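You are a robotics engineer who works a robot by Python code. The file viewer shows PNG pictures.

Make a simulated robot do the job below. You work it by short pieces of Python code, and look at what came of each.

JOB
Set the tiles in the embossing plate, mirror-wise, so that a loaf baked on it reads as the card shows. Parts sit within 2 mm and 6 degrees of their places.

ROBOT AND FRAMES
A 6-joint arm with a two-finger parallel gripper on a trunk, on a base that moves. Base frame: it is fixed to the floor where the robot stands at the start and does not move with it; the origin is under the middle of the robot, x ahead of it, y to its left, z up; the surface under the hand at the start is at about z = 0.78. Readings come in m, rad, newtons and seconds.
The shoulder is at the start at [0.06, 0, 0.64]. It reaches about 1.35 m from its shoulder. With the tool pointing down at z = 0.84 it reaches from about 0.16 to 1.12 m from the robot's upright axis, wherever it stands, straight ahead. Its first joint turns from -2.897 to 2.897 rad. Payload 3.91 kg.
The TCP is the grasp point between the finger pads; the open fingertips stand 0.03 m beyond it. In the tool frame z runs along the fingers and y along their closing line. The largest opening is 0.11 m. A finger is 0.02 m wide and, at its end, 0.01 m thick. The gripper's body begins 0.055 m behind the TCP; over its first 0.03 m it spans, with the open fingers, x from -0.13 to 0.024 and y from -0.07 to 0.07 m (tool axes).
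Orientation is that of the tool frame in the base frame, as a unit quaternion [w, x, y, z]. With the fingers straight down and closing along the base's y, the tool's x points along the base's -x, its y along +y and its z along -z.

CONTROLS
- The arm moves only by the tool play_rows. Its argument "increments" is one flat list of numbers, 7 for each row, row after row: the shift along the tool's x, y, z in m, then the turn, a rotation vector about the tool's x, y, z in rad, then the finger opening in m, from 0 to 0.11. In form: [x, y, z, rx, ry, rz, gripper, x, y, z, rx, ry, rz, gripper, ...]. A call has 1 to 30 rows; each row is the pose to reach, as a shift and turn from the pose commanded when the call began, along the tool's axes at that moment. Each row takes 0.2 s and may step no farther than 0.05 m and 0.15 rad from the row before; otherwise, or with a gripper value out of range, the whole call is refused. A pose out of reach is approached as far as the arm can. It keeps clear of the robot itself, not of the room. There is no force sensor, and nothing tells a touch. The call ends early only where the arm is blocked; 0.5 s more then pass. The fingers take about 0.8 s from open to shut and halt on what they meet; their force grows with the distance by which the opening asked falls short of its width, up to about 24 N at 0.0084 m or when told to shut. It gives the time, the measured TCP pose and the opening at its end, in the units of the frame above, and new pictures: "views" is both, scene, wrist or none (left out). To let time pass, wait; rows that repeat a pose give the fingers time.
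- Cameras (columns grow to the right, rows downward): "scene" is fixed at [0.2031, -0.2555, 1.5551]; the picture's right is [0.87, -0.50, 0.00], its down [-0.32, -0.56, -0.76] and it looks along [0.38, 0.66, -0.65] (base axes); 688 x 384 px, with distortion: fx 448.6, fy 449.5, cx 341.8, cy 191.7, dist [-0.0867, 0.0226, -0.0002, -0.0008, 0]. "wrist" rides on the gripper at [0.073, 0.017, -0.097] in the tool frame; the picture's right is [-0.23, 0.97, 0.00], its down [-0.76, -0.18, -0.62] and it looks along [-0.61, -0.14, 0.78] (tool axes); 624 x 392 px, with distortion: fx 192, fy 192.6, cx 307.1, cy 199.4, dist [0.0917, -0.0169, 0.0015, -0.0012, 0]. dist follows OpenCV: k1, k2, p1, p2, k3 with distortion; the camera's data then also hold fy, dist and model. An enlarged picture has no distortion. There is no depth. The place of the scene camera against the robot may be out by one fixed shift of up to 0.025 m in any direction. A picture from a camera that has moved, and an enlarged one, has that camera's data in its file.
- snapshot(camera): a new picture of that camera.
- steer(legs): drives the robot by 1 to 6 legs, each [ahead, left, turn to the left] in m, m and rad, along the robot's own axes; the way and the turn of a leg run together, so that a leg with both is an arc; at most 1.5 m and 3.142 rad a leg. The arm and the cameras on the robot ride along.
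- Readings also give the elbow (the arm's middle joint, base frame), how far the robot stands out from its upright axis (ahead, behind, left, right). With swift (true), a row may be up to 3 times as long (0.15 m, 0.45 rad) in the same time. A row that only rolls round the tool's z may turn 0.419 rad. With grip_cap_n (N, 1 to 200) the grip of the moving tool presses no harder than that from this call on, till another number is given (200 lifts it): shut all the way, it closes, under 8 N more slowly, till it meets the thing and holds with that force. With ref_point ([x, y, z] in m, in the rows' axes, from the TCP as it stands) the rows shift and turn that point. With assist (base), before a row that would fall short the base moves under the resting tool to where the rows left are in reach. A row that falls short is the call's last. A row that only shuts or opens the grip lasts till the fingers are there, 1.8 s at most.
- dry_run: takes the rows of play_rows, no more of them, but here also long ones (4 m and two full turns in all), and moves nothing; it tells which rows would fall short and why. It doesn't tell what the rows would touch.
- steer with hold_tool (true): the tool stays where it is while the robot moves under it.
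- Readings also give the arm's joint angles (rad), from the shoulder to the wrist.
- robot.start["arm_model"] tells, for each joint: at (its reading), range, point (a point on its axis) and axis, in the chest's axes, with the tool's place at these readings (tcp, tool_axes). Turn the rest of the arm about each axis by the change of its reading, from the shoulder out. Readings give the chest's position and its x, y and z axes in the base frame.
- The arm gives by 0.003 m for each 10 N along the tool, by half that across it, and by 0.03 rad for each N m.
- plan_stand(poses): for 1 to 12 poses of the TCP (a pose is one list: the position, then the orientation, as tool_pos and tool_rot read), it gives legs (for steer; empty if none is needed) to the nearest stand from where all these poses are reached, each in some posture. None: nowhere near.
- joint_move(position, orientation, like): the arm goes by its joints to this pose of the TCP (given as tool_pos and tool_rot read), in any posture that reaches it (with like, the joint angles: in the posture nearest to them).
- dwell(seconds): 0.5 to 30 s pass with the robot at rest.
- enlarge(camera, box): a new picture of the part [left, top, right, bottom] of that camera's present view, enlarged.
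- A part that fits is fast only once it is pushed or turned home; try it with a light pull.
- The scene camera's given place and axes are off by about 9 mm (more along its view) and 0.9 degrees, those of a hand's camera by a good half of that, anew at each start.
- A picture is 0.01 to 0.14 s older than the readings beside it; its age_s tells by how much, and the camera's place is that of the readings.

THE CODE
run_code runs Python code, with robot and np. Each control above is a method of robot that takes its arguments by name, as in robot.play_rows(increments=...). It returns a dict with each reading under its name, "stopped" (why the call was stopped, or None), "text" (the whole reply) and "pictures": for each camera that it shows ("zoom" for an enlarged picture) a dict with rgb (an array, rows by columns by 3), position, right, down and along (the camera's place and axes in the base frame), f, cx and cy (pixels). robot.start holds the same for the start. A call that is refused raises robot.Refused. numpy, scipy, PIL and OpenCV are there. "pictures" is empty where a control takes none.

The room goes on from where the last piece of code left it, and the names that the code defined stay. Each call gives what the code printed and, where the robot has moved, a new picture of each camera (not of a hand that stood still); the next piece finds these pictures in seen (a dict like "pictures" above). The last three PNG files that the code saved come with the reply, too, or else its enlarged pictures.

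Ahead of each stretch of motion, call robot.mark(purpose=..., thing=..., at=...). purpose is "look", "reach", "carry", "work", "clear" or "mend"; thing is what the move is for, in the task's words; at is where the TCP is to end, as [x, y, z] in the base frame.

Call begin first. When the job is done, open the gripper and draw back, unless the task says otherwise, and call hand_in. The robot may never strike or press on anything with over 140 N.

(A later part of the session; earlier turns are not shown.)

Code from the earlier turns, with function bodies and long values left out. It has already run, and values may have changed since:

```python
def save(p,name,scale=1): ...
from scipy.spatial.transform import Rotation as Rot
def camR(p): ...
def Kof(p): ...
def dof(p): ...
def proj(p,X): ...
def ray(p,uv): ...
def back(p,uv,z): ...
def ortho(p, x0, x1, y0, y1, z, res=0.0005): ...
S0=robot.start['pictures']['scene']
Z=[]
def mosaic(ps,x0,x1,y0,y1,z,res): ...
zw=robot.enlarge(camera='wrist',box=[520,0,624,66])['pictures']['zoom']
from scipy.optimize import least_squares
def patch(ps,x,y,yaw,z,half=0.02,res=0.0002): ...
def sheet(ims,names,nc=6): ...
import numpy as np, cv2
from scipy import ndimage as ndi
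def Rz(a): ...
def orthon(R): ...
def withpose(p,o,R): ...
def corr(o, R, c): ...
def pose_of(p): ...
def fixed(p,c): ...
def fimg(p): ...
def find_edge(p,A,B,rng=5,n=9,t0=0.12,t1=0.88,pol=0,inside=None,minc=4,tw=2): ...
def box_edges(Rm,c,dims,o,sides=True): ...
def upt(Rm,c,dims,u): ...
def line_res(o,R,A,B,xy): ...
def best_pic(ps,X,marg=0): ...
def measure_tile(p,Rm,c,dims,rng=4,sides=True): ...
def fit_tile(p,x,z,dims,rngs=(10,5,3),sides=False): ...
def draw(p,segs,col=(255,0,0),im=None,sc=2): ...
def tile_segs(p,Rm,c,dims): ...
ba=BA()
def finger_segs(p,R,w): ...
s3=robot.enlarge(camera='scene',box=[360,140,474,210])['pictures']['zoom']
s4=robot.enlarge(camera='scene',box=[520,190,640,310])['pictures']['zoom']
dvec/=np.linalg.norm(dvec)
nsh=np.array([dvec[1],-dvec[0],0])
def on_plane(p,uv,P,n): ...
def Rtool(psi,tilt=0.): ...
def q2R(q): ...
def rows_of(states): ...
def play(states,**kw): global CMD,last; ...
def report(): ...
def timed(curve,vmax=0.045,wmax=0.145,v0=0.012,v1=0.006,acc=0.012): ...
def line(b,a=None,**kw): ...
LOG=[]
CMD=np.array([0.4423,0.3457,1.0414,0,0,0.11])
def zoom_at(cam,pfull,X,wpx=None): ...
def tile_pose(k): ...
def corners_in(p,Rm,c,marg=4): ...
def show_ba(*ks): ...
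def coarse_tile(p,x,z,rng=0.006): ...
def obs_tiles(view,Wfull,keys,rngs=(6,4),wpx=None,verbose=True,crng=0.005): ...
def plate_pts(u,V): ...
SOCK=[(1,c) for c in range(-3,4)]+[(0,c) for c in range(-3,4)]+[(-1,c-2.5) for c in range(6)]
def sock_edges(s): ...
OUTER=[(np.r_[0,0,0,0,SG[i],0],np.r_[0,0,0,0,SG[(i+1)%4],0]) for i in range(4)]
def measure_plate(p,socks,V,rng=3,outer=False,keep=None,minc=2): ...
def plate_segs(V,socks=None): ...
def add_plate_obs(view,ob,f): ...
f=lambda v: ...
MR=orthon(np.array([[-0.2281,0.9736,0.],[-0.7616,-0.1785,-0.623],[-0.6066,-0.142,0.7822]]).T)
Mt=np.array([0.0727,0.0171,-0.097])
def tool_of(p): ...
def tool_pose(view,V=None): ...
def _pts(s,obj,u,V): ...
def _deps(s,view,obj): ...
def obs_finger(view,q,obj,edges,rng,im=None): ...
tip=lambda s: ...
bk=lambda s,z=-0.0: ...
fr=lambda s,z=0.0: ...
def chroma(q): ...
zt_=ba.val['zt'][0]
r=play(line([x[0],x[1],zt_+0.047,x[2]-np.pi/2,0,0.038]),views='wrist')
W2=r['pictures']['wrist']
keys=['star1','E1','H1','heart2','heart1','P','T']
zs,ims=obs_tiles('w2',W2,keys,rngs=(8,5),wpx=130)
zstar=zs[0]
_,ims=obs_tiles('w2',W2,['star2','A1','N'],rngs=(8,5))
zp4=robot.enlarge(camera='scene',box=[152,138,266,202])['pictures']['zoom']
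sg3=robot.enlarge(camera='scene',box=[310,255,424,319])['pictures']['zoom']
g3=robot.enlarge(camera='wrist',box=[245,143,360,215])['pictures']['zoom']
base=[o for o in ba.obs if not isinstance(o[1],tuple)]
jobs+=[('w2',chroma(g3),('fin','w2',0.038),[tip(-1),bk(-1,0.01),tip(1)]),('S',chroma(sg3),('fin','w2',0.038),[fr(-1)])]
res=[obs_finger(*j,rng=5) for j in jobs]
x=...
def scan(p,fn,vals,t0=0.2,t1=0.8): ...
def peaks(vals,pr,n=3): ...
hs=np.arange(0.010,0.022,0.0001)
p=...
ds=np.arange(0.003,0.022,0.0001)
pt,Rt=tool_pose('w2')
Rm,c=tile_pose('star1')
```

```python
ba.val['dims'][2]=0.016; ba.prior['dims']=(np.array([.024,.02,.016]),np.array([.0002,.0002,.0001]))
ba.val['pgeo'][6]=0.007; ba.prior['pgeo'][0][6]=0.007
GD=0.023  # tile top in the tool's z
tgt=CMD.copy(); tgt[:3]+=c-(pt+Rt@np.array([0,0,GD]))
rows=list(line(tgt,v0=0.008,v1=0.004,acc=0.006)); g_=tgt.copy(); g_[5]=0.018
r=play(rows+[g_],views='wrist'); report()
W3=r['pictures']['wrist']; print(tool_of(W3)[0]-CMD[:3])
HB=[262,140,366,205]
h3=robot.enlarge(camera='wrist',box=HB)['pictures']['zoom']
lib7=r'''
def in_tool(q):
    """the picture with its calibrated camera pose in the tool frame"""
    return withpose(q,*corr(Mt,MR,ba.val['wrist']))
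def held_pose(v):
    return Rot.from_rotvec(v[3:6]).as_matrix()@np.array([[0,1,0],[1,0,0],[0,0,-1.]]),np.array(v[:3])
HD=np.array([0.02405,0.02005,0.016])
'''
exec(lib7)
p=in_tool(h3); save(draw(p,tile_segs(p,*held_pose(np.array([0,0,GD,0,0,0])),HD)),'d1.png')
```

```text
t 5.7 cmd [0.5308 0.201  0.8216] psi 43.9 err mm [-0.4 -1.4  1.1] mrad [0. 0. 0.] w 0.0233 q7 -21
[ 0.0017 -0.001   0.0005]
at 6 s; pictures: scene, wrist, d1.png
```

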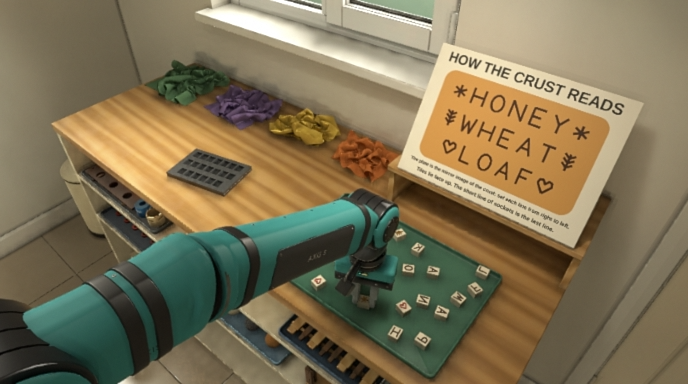

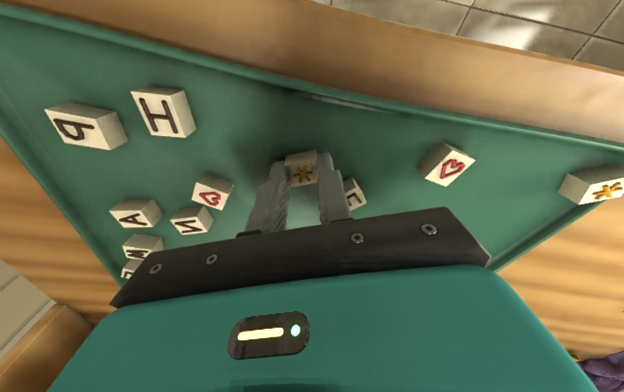

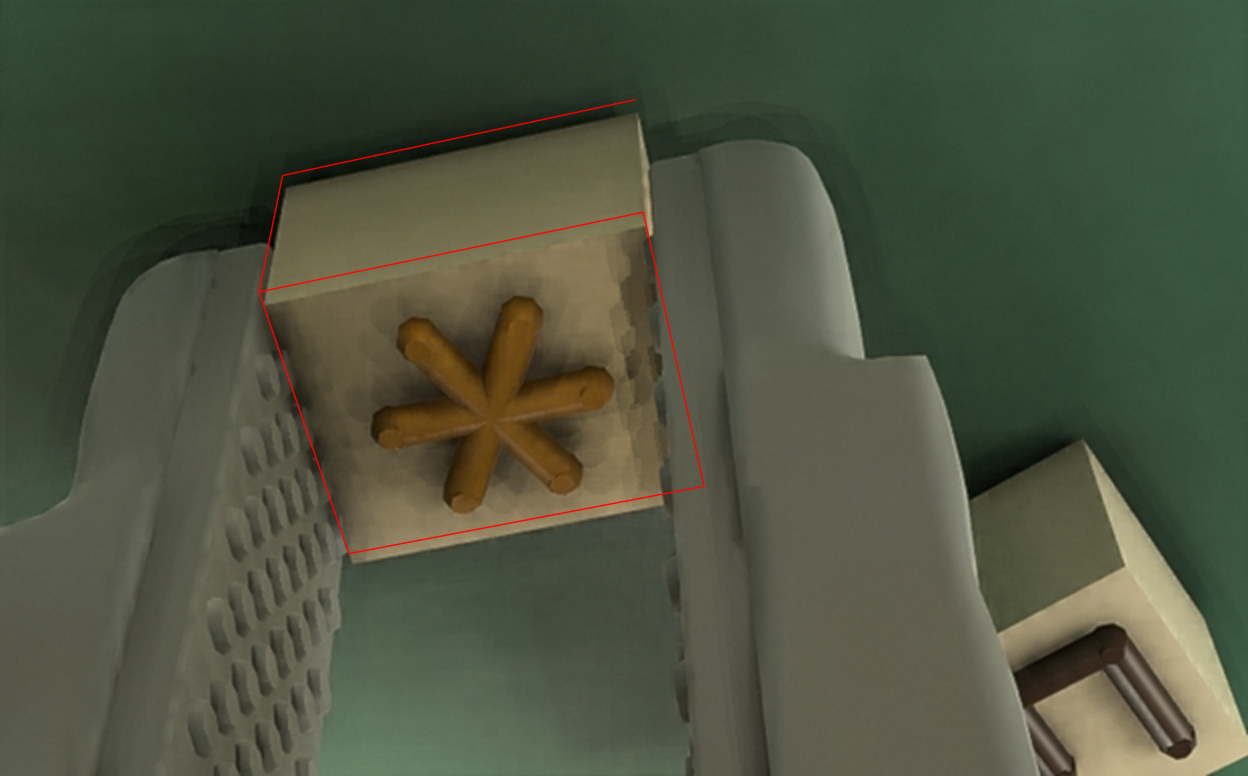

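```python
ba.add_view('w3',W3,'wrist',sig=(0.001,)*3+(0.002,)*3)
keys=['H1','heart2','heart1','P','N','A1']
zs3,ims=obs_tiles('w3',W3,keys,rngs=(8,5),wpx=130)
print(ba.solve(8))
VC={'w0':np.array([0.4423,0.3457,1.0414,0,0]),'w1':LOG[0][0],'w2':LOG[1][0],'w3':LOG[2][0]}
def dev(v):
    pt,Rt=tool_pose(v); cm=VC[v]
    return ((pt-cm[:3])*1e3).round(2),(Rot.from_matrix(Rt@Rtool(cm[3],cm[4]).T).as_rotvec()*1e3).round(1)
for v in VC: print(v,*dev(v),ba.val['v_'+v]*1e3)
show_ba()
pt,Rt=tool_pose('w3'); Rm,c=tile_pose('star1'); print('tile in tool (before closing)',Rt.T@(c-pt)*1e3)
lib8=r'''
HE=[((1,1,0),(-1,1,0),0),((1,-1,0),(-1,-1,0),0),((1,1,-1),(-1,1,-1),0),((1,1,0),(1,1,-1),0),((-1,1,0),(-1,1,-1),0)]
def held_obs(p,v,rng):
    Rm,c=held_pose(v); ob=[]
    for i,(ua,ub,pol) in enumerate(HE):
        t0,t1=(0.2,0.8) if i<2 else (0.1,0.9) if i==2 else (0.5,0.9)
        for xy in find_edge(p,upt(Rm,c,HD,ua),upt(Rm,c,HD,ub),rng=rng,n=11 if i<3 else 5,t0=t0,t1=t1,pol=pol,minc=0.8,tw=4 if i<3 else 2): ob.append(np.r_[ua,ub,xy,i])
    return np.array(ob)
def fit_held(q,v0,sig,rngs=(12,6,3)):
    p=in_tool(q); o,R=pose_of(p); v=np.array(v0,float); v0=v.copy()
    for rng in rngs:
        ob=held_obs(p,v,rng)
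        def f(v):
            Rm,c=held_pose(v)
            return np.r_[p['f']*line_res(o,R,upt(Rm,c,HD,ob[:,:3]),upt(Rm,c,HD,ob[:,3:6]),ob[:,6:8]),0.5*(v-v0)/sig]
        s=least_squares(f,v,loss='soft_l1',f_scale=0.5,x_scale=[1e-3]*3+[0.05]*3); v=s.x
    r=s.fun[:-6]; im=draw(p,[(upt(*held_pose(v),HD,a),upt(*held_pose(v),HD,b)) for a,b,_ in HE])
    for xy in ob[:,6:8]: cv2.circle(im,(int((xy[0]*p['f']+p['cx']+.5)*2),int((xy[1]*p['f']+p['cy']+.5)*2)),2,(0,255,255),-1)
    return v,[(int((ob[:,8]==i).sum()),round(float(np.median(r[ob[:,8]==i])),2) if (ob[:,8]==i).any() else None) for i in range(5)],im
'''
exec(lib8)
v,e,im=fit_held(h3,[0,0,GD,0,0,0],np.array([.003,.003,.003,.02,.02,.02])); print(v*1e3,e); save(im,'d1.png')
save(sheet(ims,keys),'d2.png')
```

```text
H1 [1.2 0.6 1. ] 36 0.79
heart2 [ 1.6 -0.9  4.3] 36 0.64
heart1 [0.8 0.3 1.6] 36 0.43
P [1.  0.8 1. ] 36 0.75
N [0.4 0.3 1.8] 36 0.29
A1 [0.3 0.7 0.3] 36 0.38
0.07647507279510338
w0 [ 1.34  0.05 -0.55] [ 1.9 -0.6  1.2] [ 0.039   0.1708  0.2056  0.0272  0.1783 -0.5844]
w1 [ 1.21 -0.31  0.35] [ 1.8 -3.   2.2] [ 0.4705 -0.4209  0.3085  0.2546 -0.0647 -0.9347]
w2 [0.21 0.32 1.11] [ 2.  -0.9  0.3] [-0.5345  0.1976  0.2009 -0.1545  0.9961  1.2899]
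w3 [ 0.39 -1.03  1.23] [ 0.9  0.4 -0.2] [ 0.6564 -0.4518 -1.3229 -0.2694 -0.2395  0.3257]
scene [ 6.6313 -4.7352 12.7542 -0.141   6.0264  5.0731] [1.8978 0.674  1.4164 0.4181 2.3989 2.0033]
wrist [ 3.3288  3.0335 -6.326  -4.9717  0.9251 -5.8204] [0.3404 0.3859 0.4649 1.0647 2.1312 2.384 ]
zt [799.7078] [0.6491]
dims [24.111  20.1202 16.    ] [0.0411 0.0362 0.1   ]
tile in tool (before closing) [-0.8283  1.0786 23.1571]
[-0.8854  0.4283 22.9967 39.3997  2.7992 18.4658] [(11, -0.1), (11, 0.17), (11, -0.17), (5, 0.3), (5, -0.81)]
at 6 s; pictures: d1.png, d2.png
```

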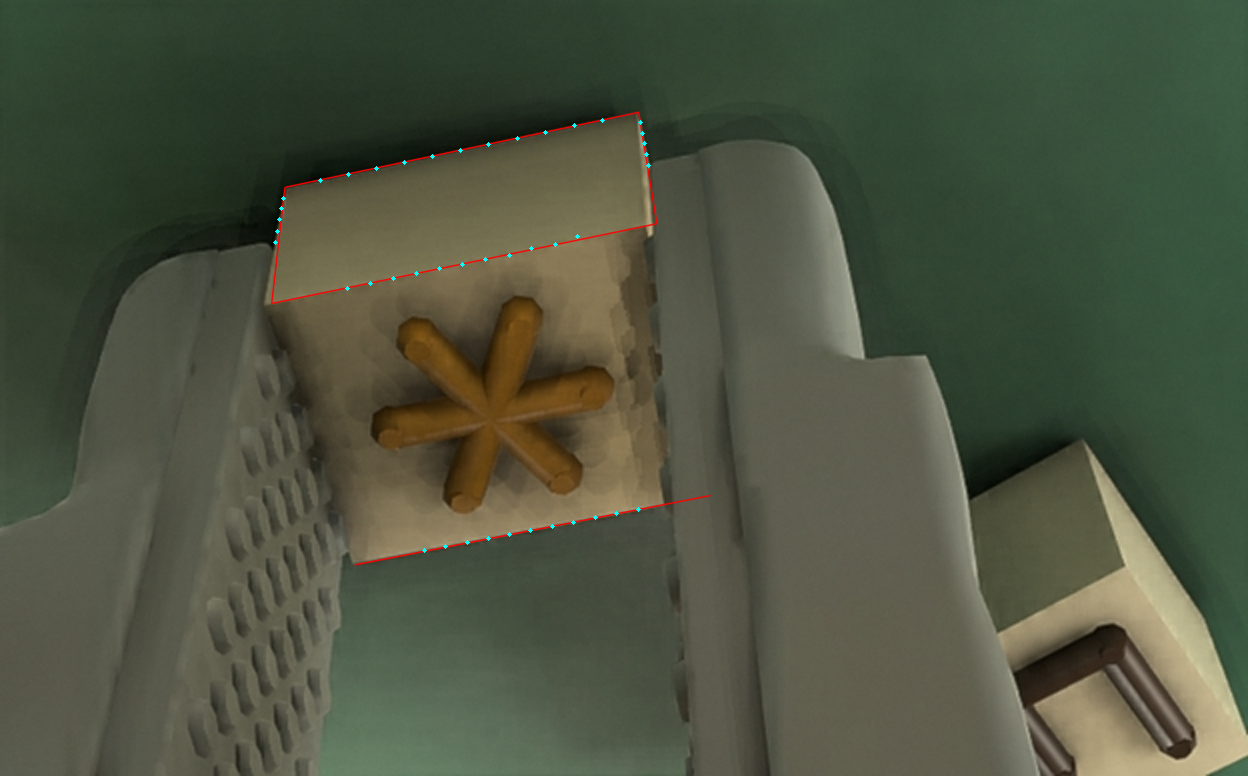

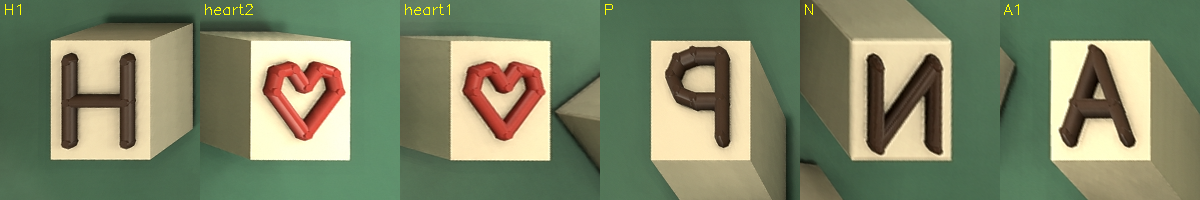

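```python
HE=[((1,1,0),(-1,1,0),0),((1,-1,0),(-1,-1,0),0),((1,1,-1),(-1,1,-1),0),((1,-1,-1),(1,1,-1),0),((-1,1,0),(-1,1,-1),0)]
def held_obs(p,v,rng):
    Rm,c=held_pose(v); ob=[]
    for i,(ua,ub,pol) in enumerate(HE):
        t0,t1=[(0.2,0.8),(0.25,0.8),(0.1,0.9),(0.72,0.95),(0.5,0.9)][i]
        ins=None
        if i>=3: pol=1; ins=upt(Rm,c,HD,[0,1,-0.5])
        for xy in find_edge(p,upt(Rm,c,HD,ua),upt(Rm,c,HD,ub),rng=rng,n=11 if i<3 else 5,t0=t0,t1=t1,pol=pol,inside=ins,minc=0.8,tw=4 if i<3 else 2): ob.append(np.r_[ua,ub,xy,i])
    return np.array(ob)
for sg in ([.003,.003,.00003,.003,.02,.005],[.003,.003,.003,.003,.02,.005]):
    v,e,im=fit_held(h3,[0,0,0.02316,0,0,0],np.array(sg)); print(v*1e3,e)
save(im[50:650,150:850],'d1.png',2)
lib9=r'''
def boxpts(lo,hi,n=4):
    g=np.stack(np.meshgrid(*[np.linspace(a,b,n) for a,b in zip(lo,hi)]),-1).reshape(-1,3); return g
CAMR=MR; 
BODY={'body':boxpts([-0.06,-0.07,-0.13],[0.024,0.07,-0.055]),'over':boxpts([-0.13,-0.055,-0.18],[-0.06,0.055,-0.055]),
      'cam':Mt+boxpts([-0.02,-0.02,-0.036],[0.02,0.02,0.003],3)@MR.T,'wrist':boxpts([-0.05,-0.05,-0.28],[0.05,0.05,-0.13])}
def shelf_clear(s):
    R=Rtool(s[3],s[4]); out={}
    for k,B in BODY.items():
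        P=s[:3]+B@R.T; d=(P-FOOT)@nsh; a=(P-FOOT)@dvec; z=P[:,2]
        da=np.maximum(0,a-0.022)
        d1=np.sqrt(np.maximum(0,-0.006-d)**2+np.maximum(0,z-ZSH)**2+da**2)
        dc=np.maximum(0,(0.004-d)*np.cos(LEAN)+(z-ZSH)*np.sin(LEAN)); 
        d2=np.sqrt(dc**2+np.maximum(0,a-0.0)**2+np.maximum(0,z-1.17)**2+np.maximum(0,ZSH-z)**2)
        out[k]=min(d1.min(),d2.min())
    return out
def path_clear(rows):
    cs=[shelf_clear(s) for s in rows]; return {k:round(min(c[k] for c in cs)*1e3) for k in BODY}
def arch(b,a=None,up0=0.022,up1=0.012,zc=0.878,via=None,yaw_span=(0.,1.),w_span=(0.,0.6),**kw):
    """up, over and down on a rounded path; turn and opening change on the way"""
    a=(CMD if a is None else a).copy(); b=np.array(b,float)
    A=a[:3]+[0,0,up0]; B=b[:3]+[0,0,up1]; zc=max(zc,A[2]+0.005,B[2]+0.005)
    K=[np.r_[A[:2],zc]]+[np.r_[v,zc] if len(v)==2 else np.array(v) for v in (via or [])]+[np.r_[B[:2],zc]]
    t=np.linspace(0,1,60)[:,None]; P=[a[:3]+(A-a[:3])*t]
    pts=[A]+K+[B]; cur=A
    for i in range(1,len(pts)-1):
        p0,p1,p2=pts[i-1],pts[i],pts[i+1]
        l0=np.linalg.norm(p1-p0); l1=np.linalg.norm(p2-p1)
        e0=p0 if i==1 else p1+(p0-p1)*min(0.5,0.12/l0); e1=p2 if i==len(pts)-2 else p1+(p2-p1)*min(0.5,0.12/l1)
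        P+=[cur+(e0-cur)*t,(1-t)**2*e0+2*t*(1-t)*p1+t*t*e1]; cur=e1
    P.append(B+(b[:3]-B)*t); P=np.vstack(P)
    h=np.r_[0,np.cumsum(np.linalg.norm(np.diff(P[:,:2],axis=0),axis=1))]; h/=h[-1]
    u=np.clip((h-yaw_span[0])/(yaw_span[1]-yaw_span[0]),0,1); w=np.clip((h-w_span[0])/(w_span[1]-w_span[0]),0,1)
    return timed(np.c_[P,a[3]+(b[3]-a[3])*u,a[4]+(b[4]-a[4])*u,a[5]+(b[5]-a[5])*w],**kw)
def sock_pos(s): return plate_pts(np.r_[s,0,0,0,0,0],ba.val)
'''
exec(lib9)
q3=ba.fix('S',s3); q4=ba.fix('S',s4); qS=ba.fix('S',S0); ztab=ba.val['plate'][3]-0.014
footL=back(q3,[[205,338]],ztab)[0]; footR=back(q4,[[980-688,311]],ztab)[0]; FOOT=footL
dvec=(footL-footR); dvec/=np.linalg.norm(dvec); nsh=np.array([dvec[1],-dvec[0],0])
ZSH=on_plane(q3,[[180,143]],footL-0.005*nsh,nsh)[0,2]
cb=np.r_[back(q3,[[236,150]],ZSH+0.002),back(q4,[[1007-688,181]],ZSH+0.002)]
def ff(v):
    u=v[0]*(np.sin(v[1])*nsh+[0,0,np.cos(v[1])]); return (proj(qS,cb+u)-[[444,43],[643,103]]).ravel()
s=least_squares(ff,[0.3,0.5]); LEAN=s.x[1]; print(FOOT,ZSH,s.x,s.fun,(cb-FOOT)@nsh)
pp=tool_pose('w2'); im=None
p=ba.fix('S',sg3); P=pp[0]+BODY['cam']@pp[1].T; im=np.array(p['rgb']).astype(np.uint8).copy()
for u in proj(p,P): cv2.circle(im,(int(u[0]),int(u[1])),2,(255,0,0),-1)
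save(im,'d2.png')
sp_=sock_pos((1,-3)); PSI_A=ba.val['plate'][2]-np.pi/2
rows=arch([sp_[0],sp_[1],sp_[2]+0.039+0.010,PSI_A,0,CMD[5]]); print(len(rows),path_clear(rows)); print(rows[:,:4])
print(robot.dry_run(increments=rows_of(rows[:30]))['text'])
```

```text
[-0.9789 -0.0807 23.1632  0.8125  2.8039 -0.8683] [(11, -0.03), (11, 0.03), (11, -0.02), (5, 0.2), (5, 0.04)]
[-1.013  -0.0941 23.2277  0.7344  2.8884 -0.9023] [(11, -0.02), (11, -0.01), (11, 0.01), (5, 0.26), (5, 0.01)]
[0.7668 0.4338 0.778 ] 0.8880305180179845 [0.3059 0.5328] [-0.1179  0.2603  1.1091  0.2653] [0.0042 0.0063]
16 {'body': 194, 'over': 127, 'cam': 316, 'wrist': 232}
[[ 0.5308  0.201   0.8396  0.7662]
 [ 0.5292  0.2155  0.8634  0.72  ]
 [ 0.5249  0.2551  0.8743  0.594 ]
 [ 0.52    0.2997  0.8777  0.4524]
 [ 0.5151  0.3444  0.878   0.3103]
 [ 0.5103  0.3891  0.878   0.1683]
 [ 0.5054  0.4337  0.878   0.0262]
 [ 0.5005  0.4784  0.878  -0.1159]
 [ 0.4957  0.5231  0.878  -0.2579]
 [ 0.4908  0.5678  0.878  -0.4   ]
 [ 0.4859  0.6125  0.878  -0.5421]
 [ 0.4811  0.6572  0.8777 -0.6841]
 [ 0.4762  0.7014  0.8751 -0.8247]
 [ 0.4724  0.7364  0.8682 -0.9359]
 [ 0.4706  0.7529  0.853  -0.9885]
 [ 0.4706  0.7529  0.841  -0.9885]]
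every row is in reach
at 6 s; pictures: scene, wrist, d1.png, d2.png
```

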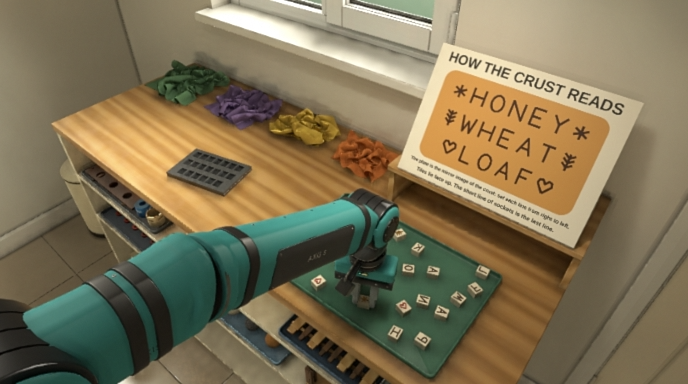

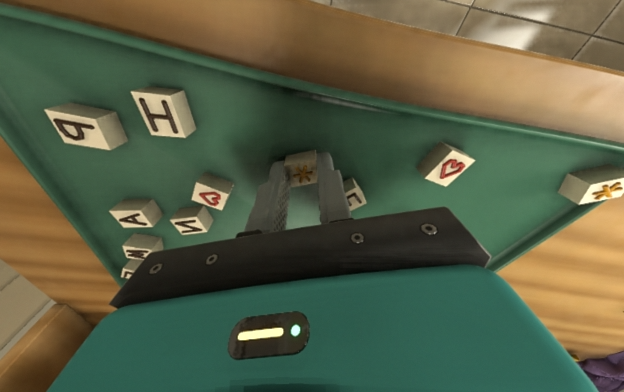

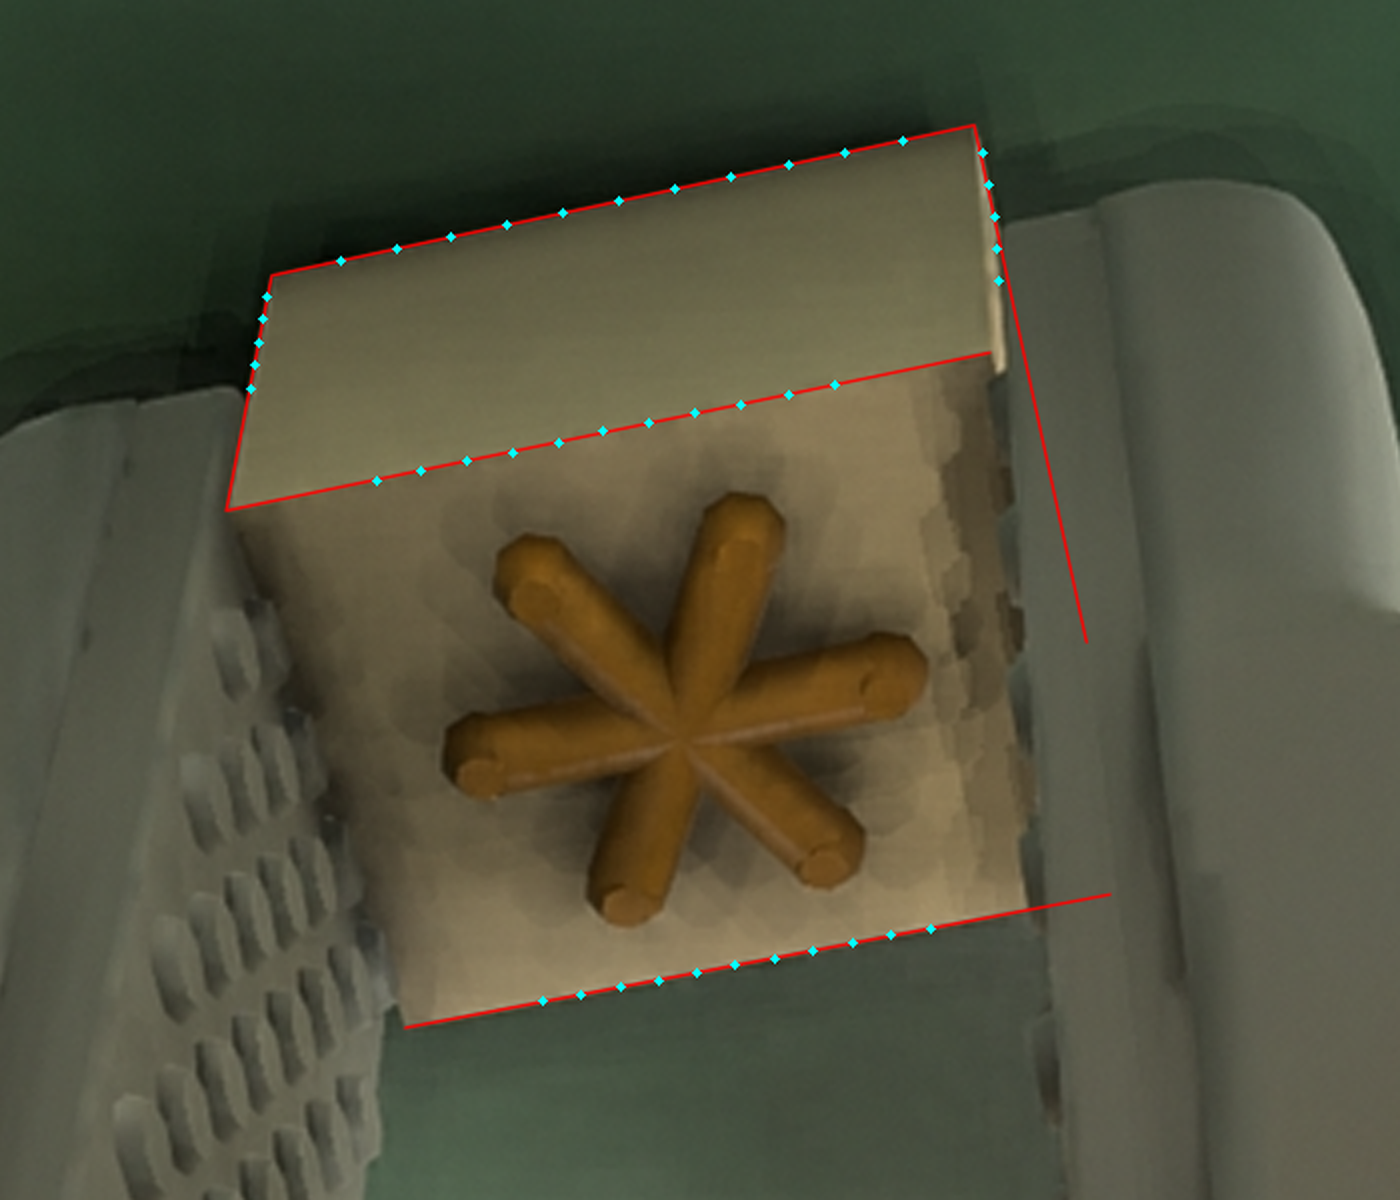

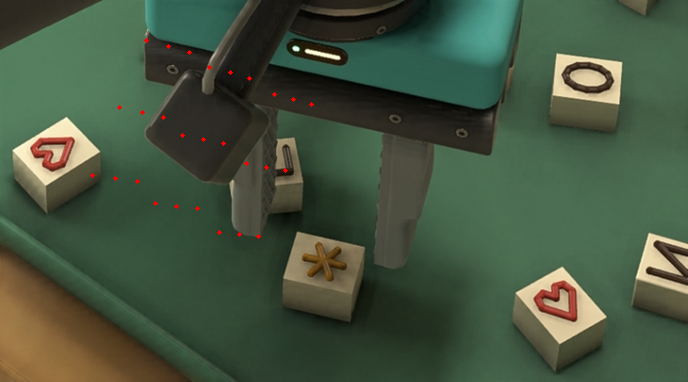

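```python
HV=v.copy()
robot.mark(purpose='carry',thing='star tile, first line',at=[float(sp_[0]),float(sp_[1]),float(sp_[2]+0.032)])
def tcp_for(s,hv,psi,tilt,gap):
    Rm,c=held_pose(hv); bot=upt(Rm,c,HD,[0,0,-1]); return sock_pos(s)+[0,0,gap]-Rtool(psi,tilt)@bot
rows=arch(np.r_[tcp_for((1,-3),HV,PSI_A,0,0.010),PSI_A,0,CMD[5]],up0=0.028)
r=play(rows,views='wrist'); report()
W4=r['pictures']['wrist']; VC['w4']=CMD.copy()
ba.add_view('w4',W4,'wrist',sig=(0.001,)*3+(0.002,)*3)
h4=robot.enlarge(camera='wrist',box=HB)['pictures']['zoom']
v,e,im=fit_held(h4,HV,np.array([.003,.003,.003,.003,.02,.005]),rngs=(6,3)); print(v*1e3,e); save(im,'d1.png')
a4=robot.enlarge(camera='wrist',box=[160,40,380,178])['pictures']['zoom']
save(draw(ba.fix('w4',a4),plate_segs(ba.val)),'d2.png')
print(robot.snapshot(camera='wrist')['text'])
```

```text
t 10.1 cmd [0.4702 0.7538 0.8413] psi -56.6 err mm [ 0.6 -1.4  1.6] mrad [-6.2  1.1  1.3] w 0.0233 q7 118
[-1.0823 -0.043  23.106   0.4244  3.3638 -1.7624] [(11, -0.02), (11, -0.0), (11, -0.01), (3, 0.05), (4, 0.06)]
taken
at 10 s; pictures: scene, wrist, d1.png, d2.png
```

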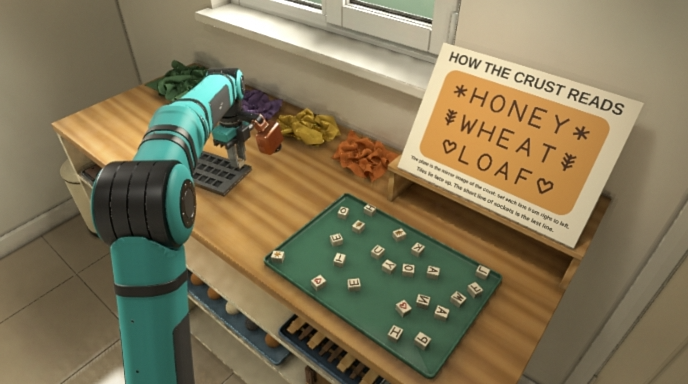

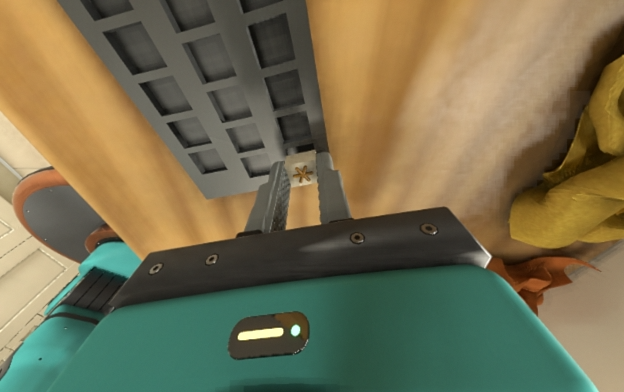

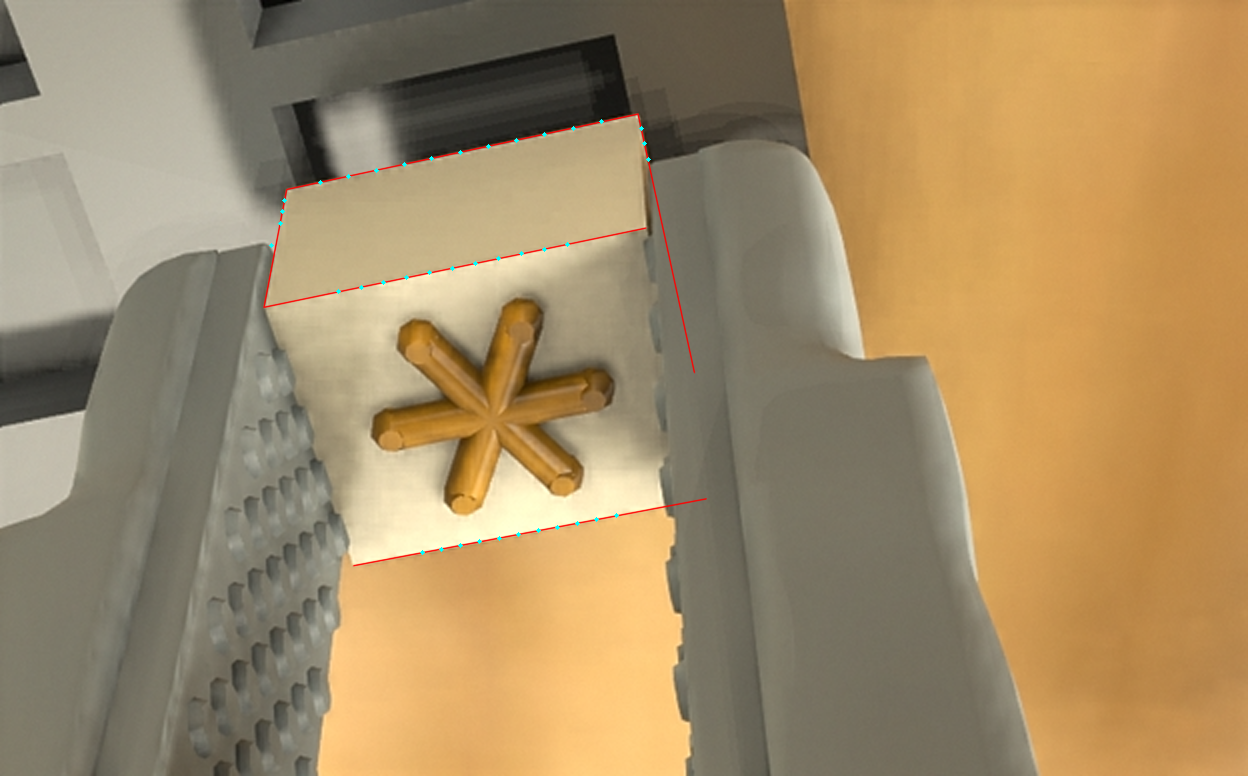

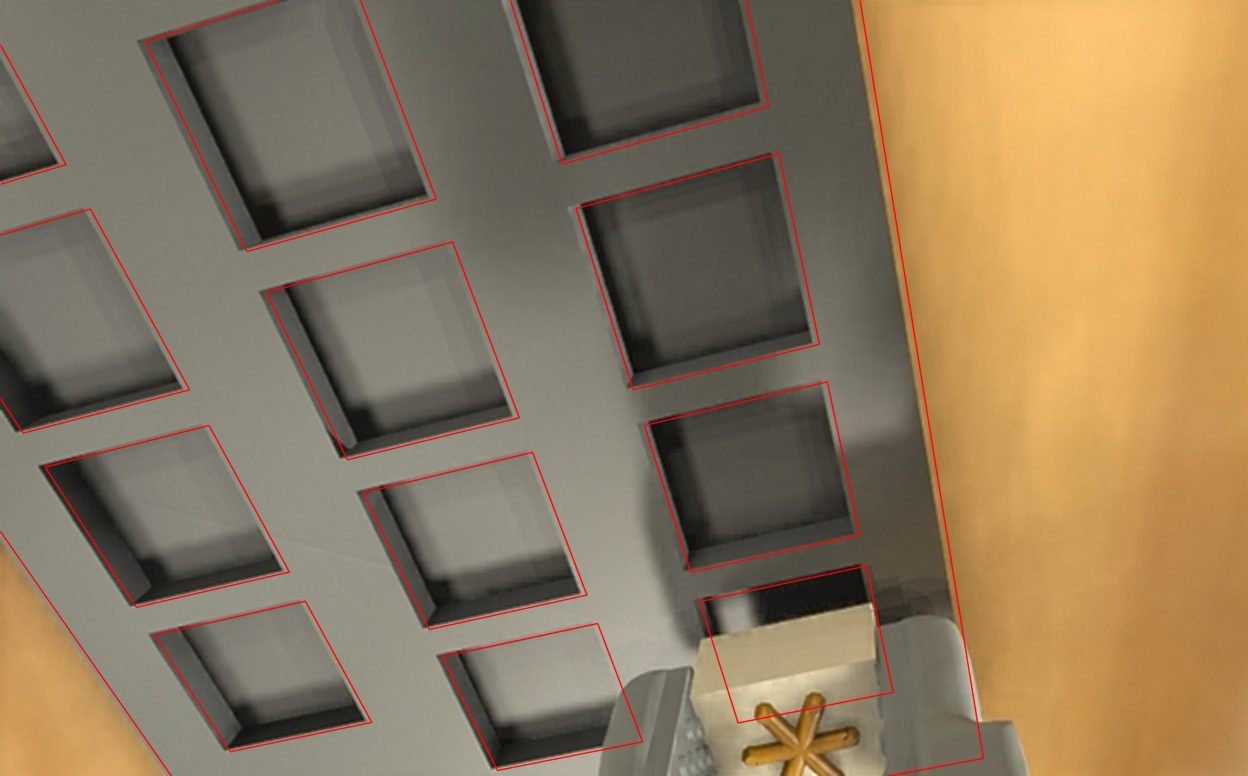

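```python
lib10=r'''
PLACED={}
def hits(o,P,R,c,lo,hi):
    a=(o-c)@R; d=(P-c)@R-a
    with np.errstate(divide='ignore',invalid='ignore'):
        t1=(np.array(lo)-a)/d; t2=(np.array(hi)-a)/d
    tn=np.minimum(t1,t2).max(1); tf=np.maximum(t1,t2).min(1)
    return (tn<tf)&(tf>0)&(tn<1)
def hidden(view,o,P,w,held=True,skip=None):
    pt,Rt=tool_pose(view); m_=0.0015
    B=[([-0.06,-0.075,-0.085],[0.028,0.075,-0.05])]
    for sg in (1,-1):
        for y1,z1 in ((0.011,0.03),(0.017,0.011)):
            ys=sorted([sg*(w/2-m_),sg*(w/2+y1+m_)]); B.append(([-0.0115,ys[0],-0.06],[0.0115,ys[1],z1+m_]))
    if held: B.append(([-0.013,-0.0135,0.019],[0.012,0.0135,0.041]))
    h=np.zeros(len(P),bool)
    for lo,hi in B: h|=hits(o,P,Rt,pt,lo,hi)
    for s in PLACED:
        if s!=skip: h|=hits(o,P,Rz(ba.val['plate'][2]),sock_pos(s),[-0.0135,-0.0115,-0.001],[0.0135,0.0115,0.0115])
    return h
def plate_obs(view,q,w,rng,held=True):
    p=ba.fix(view,q); o=p['position']; ob=[]; V=ba.val; zp=V['plate'][3]; h,wd=p['rgb'].shape[:2]
    E=[(a,b,7,0.15) for s in SOCK if s not in PLACED for a,b in sock_edges(s)]+[(a,b,40,0.015) for a,b in OUTER]
    for ua,ub,n,t0 in E:
        A,B=plate_pts(ua,V),plate_pts(ub,V)
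        if n==40:
            # keep the part of a long edge that lies in this picture
            t=np.linspace(t0,1-t0,100); uv=proj(p,A+(B-A)*t[:,None]); ok=(uv[:,0]>0)&(uv[:,0]<wd)&(uv[:,1]>0)&(uv[:,1]<h)
            if ok.sum()<6: continue
            A,B=A+(B-A)*t[ok][0],A+(B-A)*t[ok][-1]; n=max(4,int(ok.sum()/2))
        xy=find_edge(p,A,B,rng=rng,n=n,t0=t0,t1=1-t0,minc=2.0,tw=3)
        if not len(xy): continue
        d=np.c_[xy,np.ones(len(xy))]@camR(p).T; P=o+d*((zp-o[2])/d[:,2])[:,None]
        xy=xy[~hidden(view,o,P,w,held)]
        for a in xy: ob.append(np.r_[ua,ub,a])
    return np.array(ob).reshape(-1,16)
PB=[[70,0,270,126],[230,0,430,126],[110,100,310,226],[250,90,450,216]]
def locate(view,zs,w,rngs=(7,4,2.5),held=True,pic=None):
    key='v_'+view
    for rng in rngs:
        obs=[plate_obs(view,q,w,rng,held) for q in zs]
        ob=np.vstack(obs); fs=np.concatenate([np.full(len(a),q['f']) for a,q in zip(obs,zs)])
        A=plate_pts(ob[:,:7],ba.val); B=plate_pts(ob[:,7:14],ba.val)
        def f(v):
            V=dict(ba.val); V[key]=v; return np.r_[fs*line_res(*ba.vpose(view,V),A,B,ob[:,14:]),0.3*v/ba.prior[key][1]]
        s=least_squares(f,ba.val[key],loss='cauchy',f_scale=max(0.3,rng/7),x_scale=[1e-3]*3+[5e-3]*3); ba.val[key]=s.x
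    r=s.fun[:-6]
    if pic:
        ims=[]
        for a,q in zip(obs,zs):
            p=ba.fix(view,q); im=draw(p,plate_segs(ba.val),sc=1)
            rr=abs(q['f']*line_res(*ba.vpose(view),plate_pts(a[:,:7],ba.val),plate_pts(a[:,7:14],ba.val),a[:,14:]))
            for xy,e in zip(a[:,14:],rr): cv2.circle(im,(int(xy[0]*p['f']+p['cx']+.5),int(xy[1]*p['f']+p['cy']+.5)),2,(0,255,255) if e<0.6 else (255,0,255),-1)
            ims.append(im[:388])
        save(sheet(ims,['']*len(ims),2),pic)
    return obs,(len(r),round(float(np.median(abs(r))),2),round(float((abs(r)<0.6).mean()),2))
def offset(view,s,hv):
    """tile's bottom centre against the socket's mouth, in plate axes, and its turn against the plate"""
    pt,Rt=tool_pose(view); Rm,c=held_pose(hv); Rp=Rz(ba.val['plate'][2])
    d=Rp.T@(pt+Rt@upt(Rm,c,HD,[0,0,-1])-sock_pos(s)); M=Rp.T@Rt@Rm
    if M[0,0]<0: M=M@Rz(np.pi)
    return d,Rot.from_matrix(M).as_rotvec()
'''
exec(lib10)
HV=v.copy()
zs4=[robot.enlarge(camera='wrist',box=b)['pictures']['zoom'] for b in PB]
obs,e=locate('w4',zs4,0.024,pic='d1.png'); print(e,dev('w4'))
print([a*1e3 for a in offset('w4',(1,-3),HV)])
for a,q in zip(obs,zs4): add_plate_obs('w4',a,q['f'])
print(ba.solve(8)); show_ba('plate','pgeo')
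for k in VC: print(k,*dev(k),ba.val['v_'+k]*1e3)
HV,e,im=fit_held(h4,HV,np.array([.003,.003,.003,.003,.02,.005]),rngs=(4,3)); print(HV*1e3,e)
print([a*1e3 for a in offset('w4',(1,-3),HV)])
```

```text
(607, 0.16, 0.92) (array([ 1.79, -0.32,  0.06]), array([-2. , -0.9,  2.2]))
[array([ 1.3677, -1.4024, 10.1804]), array([1.2114, 0.7444, 3.9511])]
0.08865261162428582
scene [ 7.0652 -4.6446 12.7534 -0.0852  5.3475  4.1308] [1.3097 0.6586 1.3838 0.4123 1.4631 1.2595]
wrist [ 3.1782  2.9616 -6.3561 -5.1653  1.8678 -6.5475] [0.2516 0.3672 0.453  0.9418 1.5051 1.5934]
zt [799.7275] [0.6366]
dims [24.1089 20.1193 16.    ] [0.0402 0.0354 0.1   ]
plate [395.3619 793.5724 583.6405 791.8176] [0.9758 0.6978 1.9306 0.7183]
pgeo [ 40.0071  24.9874  24.5337  20.532  128.0131 199.8472   7.    ] [0.0488 0.0298 0.0391 0.0321 0.1605 0.258  5.    ]
w0 [ 1.24 -0.07 -0.57] [ 1.7 -0.4  1.2] [-0.0828  0.1177  0.1794  0.1104  0.0482 -0.7522]
w1 [ 1.22 -0.31  0.34] [ 1.6 -3.   2.3] [ 0.4835 -0.4129  0.319   0.2705 -0.224  -1.1403]
w2 [0.27 0.37 1.12] [ 1.7 -1.   0.3] [-0.4969  0.2664  0.2394 -0.1049  0.8038  1.058 ]
w3 [ 0.46 -0.98  1.24] [ 0.6  0.3 -0.2] [ 0.6902 -0.3744 -1.2839 -0.2092 -0.4161  0.0975]
w4 [ 1.39 -0.26 -0.28] [-2.5  1.1  2. ] [ 0.2998 -0.1141 -0.1264 -0.2053  0.7783  0.7698]
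[-1.0355 -0.057  23.1223  0.1799  3.0809 -2.9955] [(11, -0.0), (11, -0.0), (11, -0.0), (3, 0.06), (4, 0.05)]
[array([ 1.375 , -1.4675, 10.0342]), array([1.6186, 2.4521, 3.6905])]
at 10 s; pictures: d1.png
```

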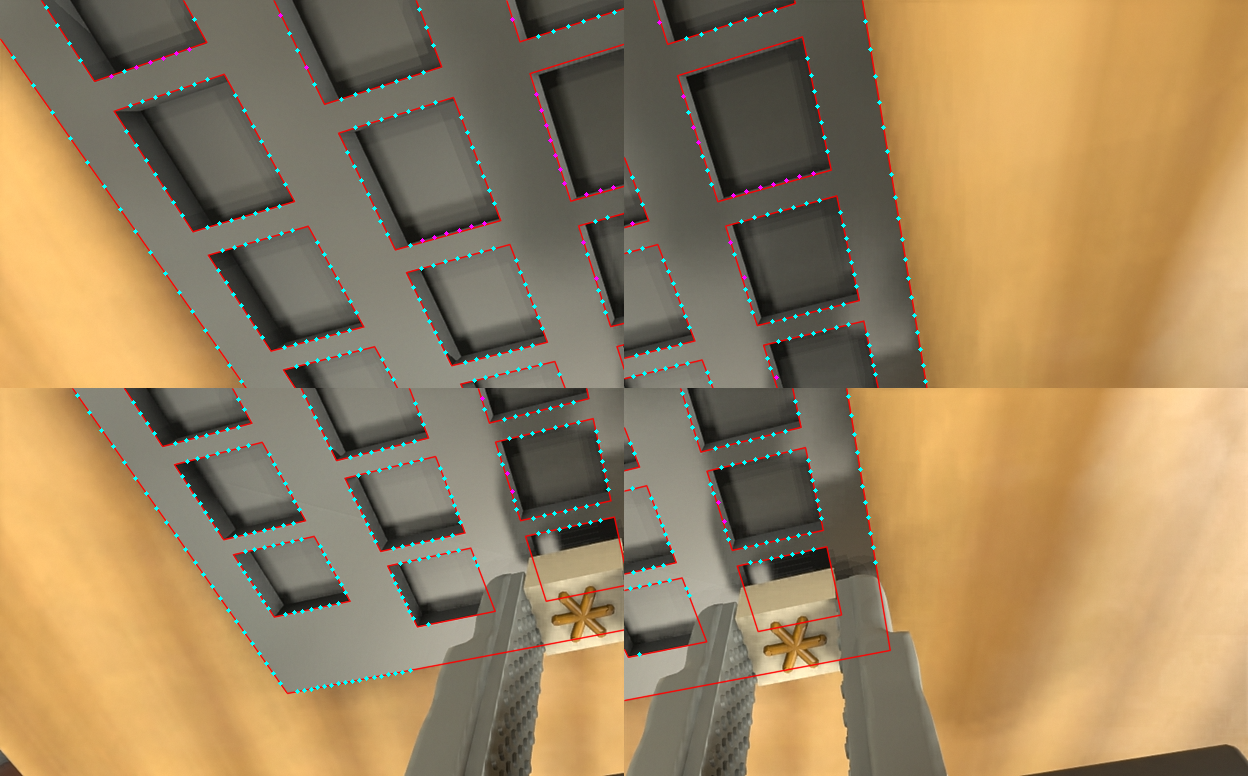

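```python
lib11=r'''
NV=[4]
def new_view(W,sig=(0.0012,)*3+(0.003,)*3):
    NV[0]+=1; n='w%d'%NV[0]; ba.add_view(n,W,'wrist',sig=sig); VC[n]=CMD.copy(); RDG[n]={k:v for k,v in last.items() if k not in('pictures','text')}; return n
RDG={}
HSIG=np.array([.003,.003,.003,.003,.02,.005])
def look_place(s,pic=True,rngs=(9,5,2.5)):
    global HV,VIEW,OFF,hz,zsP,obsP
    W=robot.snapshot(camera='wrist')['pictures']['wrist']; VIEW=new_view(W)
    hz=robot.enlarge(camera='wrist',box=HB)['pictures']['zoom']
    zsP=[robot.enlarge(camera='wrist',box=b)['pictures']['zoom'] for b in PB]
    HV,e,im=fit_held(hz,HV,HSIG,rngs=(6,3))
    obsP,e2=locate(VIEW,zsP,0.024,rngs=rngs,pic='d2.png' if pic else None)
    OFF=offset(VIEW,s,HV)
    print(VIEW,'held',(HV*1e3).round(2),e); print('   plate fit',e2,'dev',*dev(VIEW)); print('   OFFSET mm',(OFF[0]*1e3).round(2),'mrad',(OFF[1]*1e3).round(1))
    if pic: save(draw(ba.fix(VIEW,hz),plate_segs(ba.val,[s]),col=(0,255,0),im=im),'d1.png')
def corrected(gap,yaw=True):
    t=CMD.copy(); d,rv=OFF; Rp=Rz(ba.val['plate'][2])
    t[:3]-=Rp@(d-[0,0,gap])
    if yaw: t[3]-=rv[2]
    return t
'''
exec(lib11)
OFF=offset('w4',(1,-3),HV); t=corrected(0.0015); print(t-CMD)
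r=play(line(t,v0=0.004,v1=0.002,acc=0.003)); report(); print(r['joint angles'],LOG[-2][1]['joint angles'])
look_place((1,-3))
```

```text
[-0.002   0.0005 -0.0085 -0.0037  0.      0.    ]
t 11.2 cmd [0.4682 0.7543 0.8327] psi -56.8 err mm [-0.9 -2.   2.9] mrad [-6.2  1.1  5. ] w 0.0233 q7 118
[-1.075, 0.475, 0.0, 1.365, 0.0, 1.3, 2.061] [-1.072, 0.475, 0.0, 1.353, 0.0, 1.312, 2.059]
w5 held [-1.05 -0.06 23.16  0.27  3.4  -2.94] [(11, -0.0), (11, 0.01), (11, -0.01), (3, 0.06), (5, -0.04)]
   plate fit (548, 0.1, 1.0) dev [ 0.94 -0.98  1.31] [-3.2  1.   6.1]
   OFFSET mm [-0.78 -0.39  3.06] mrad [1.3 2.9 4. ]
at 11 s; pictures: scene, wrist, d2.png, d1.png
```

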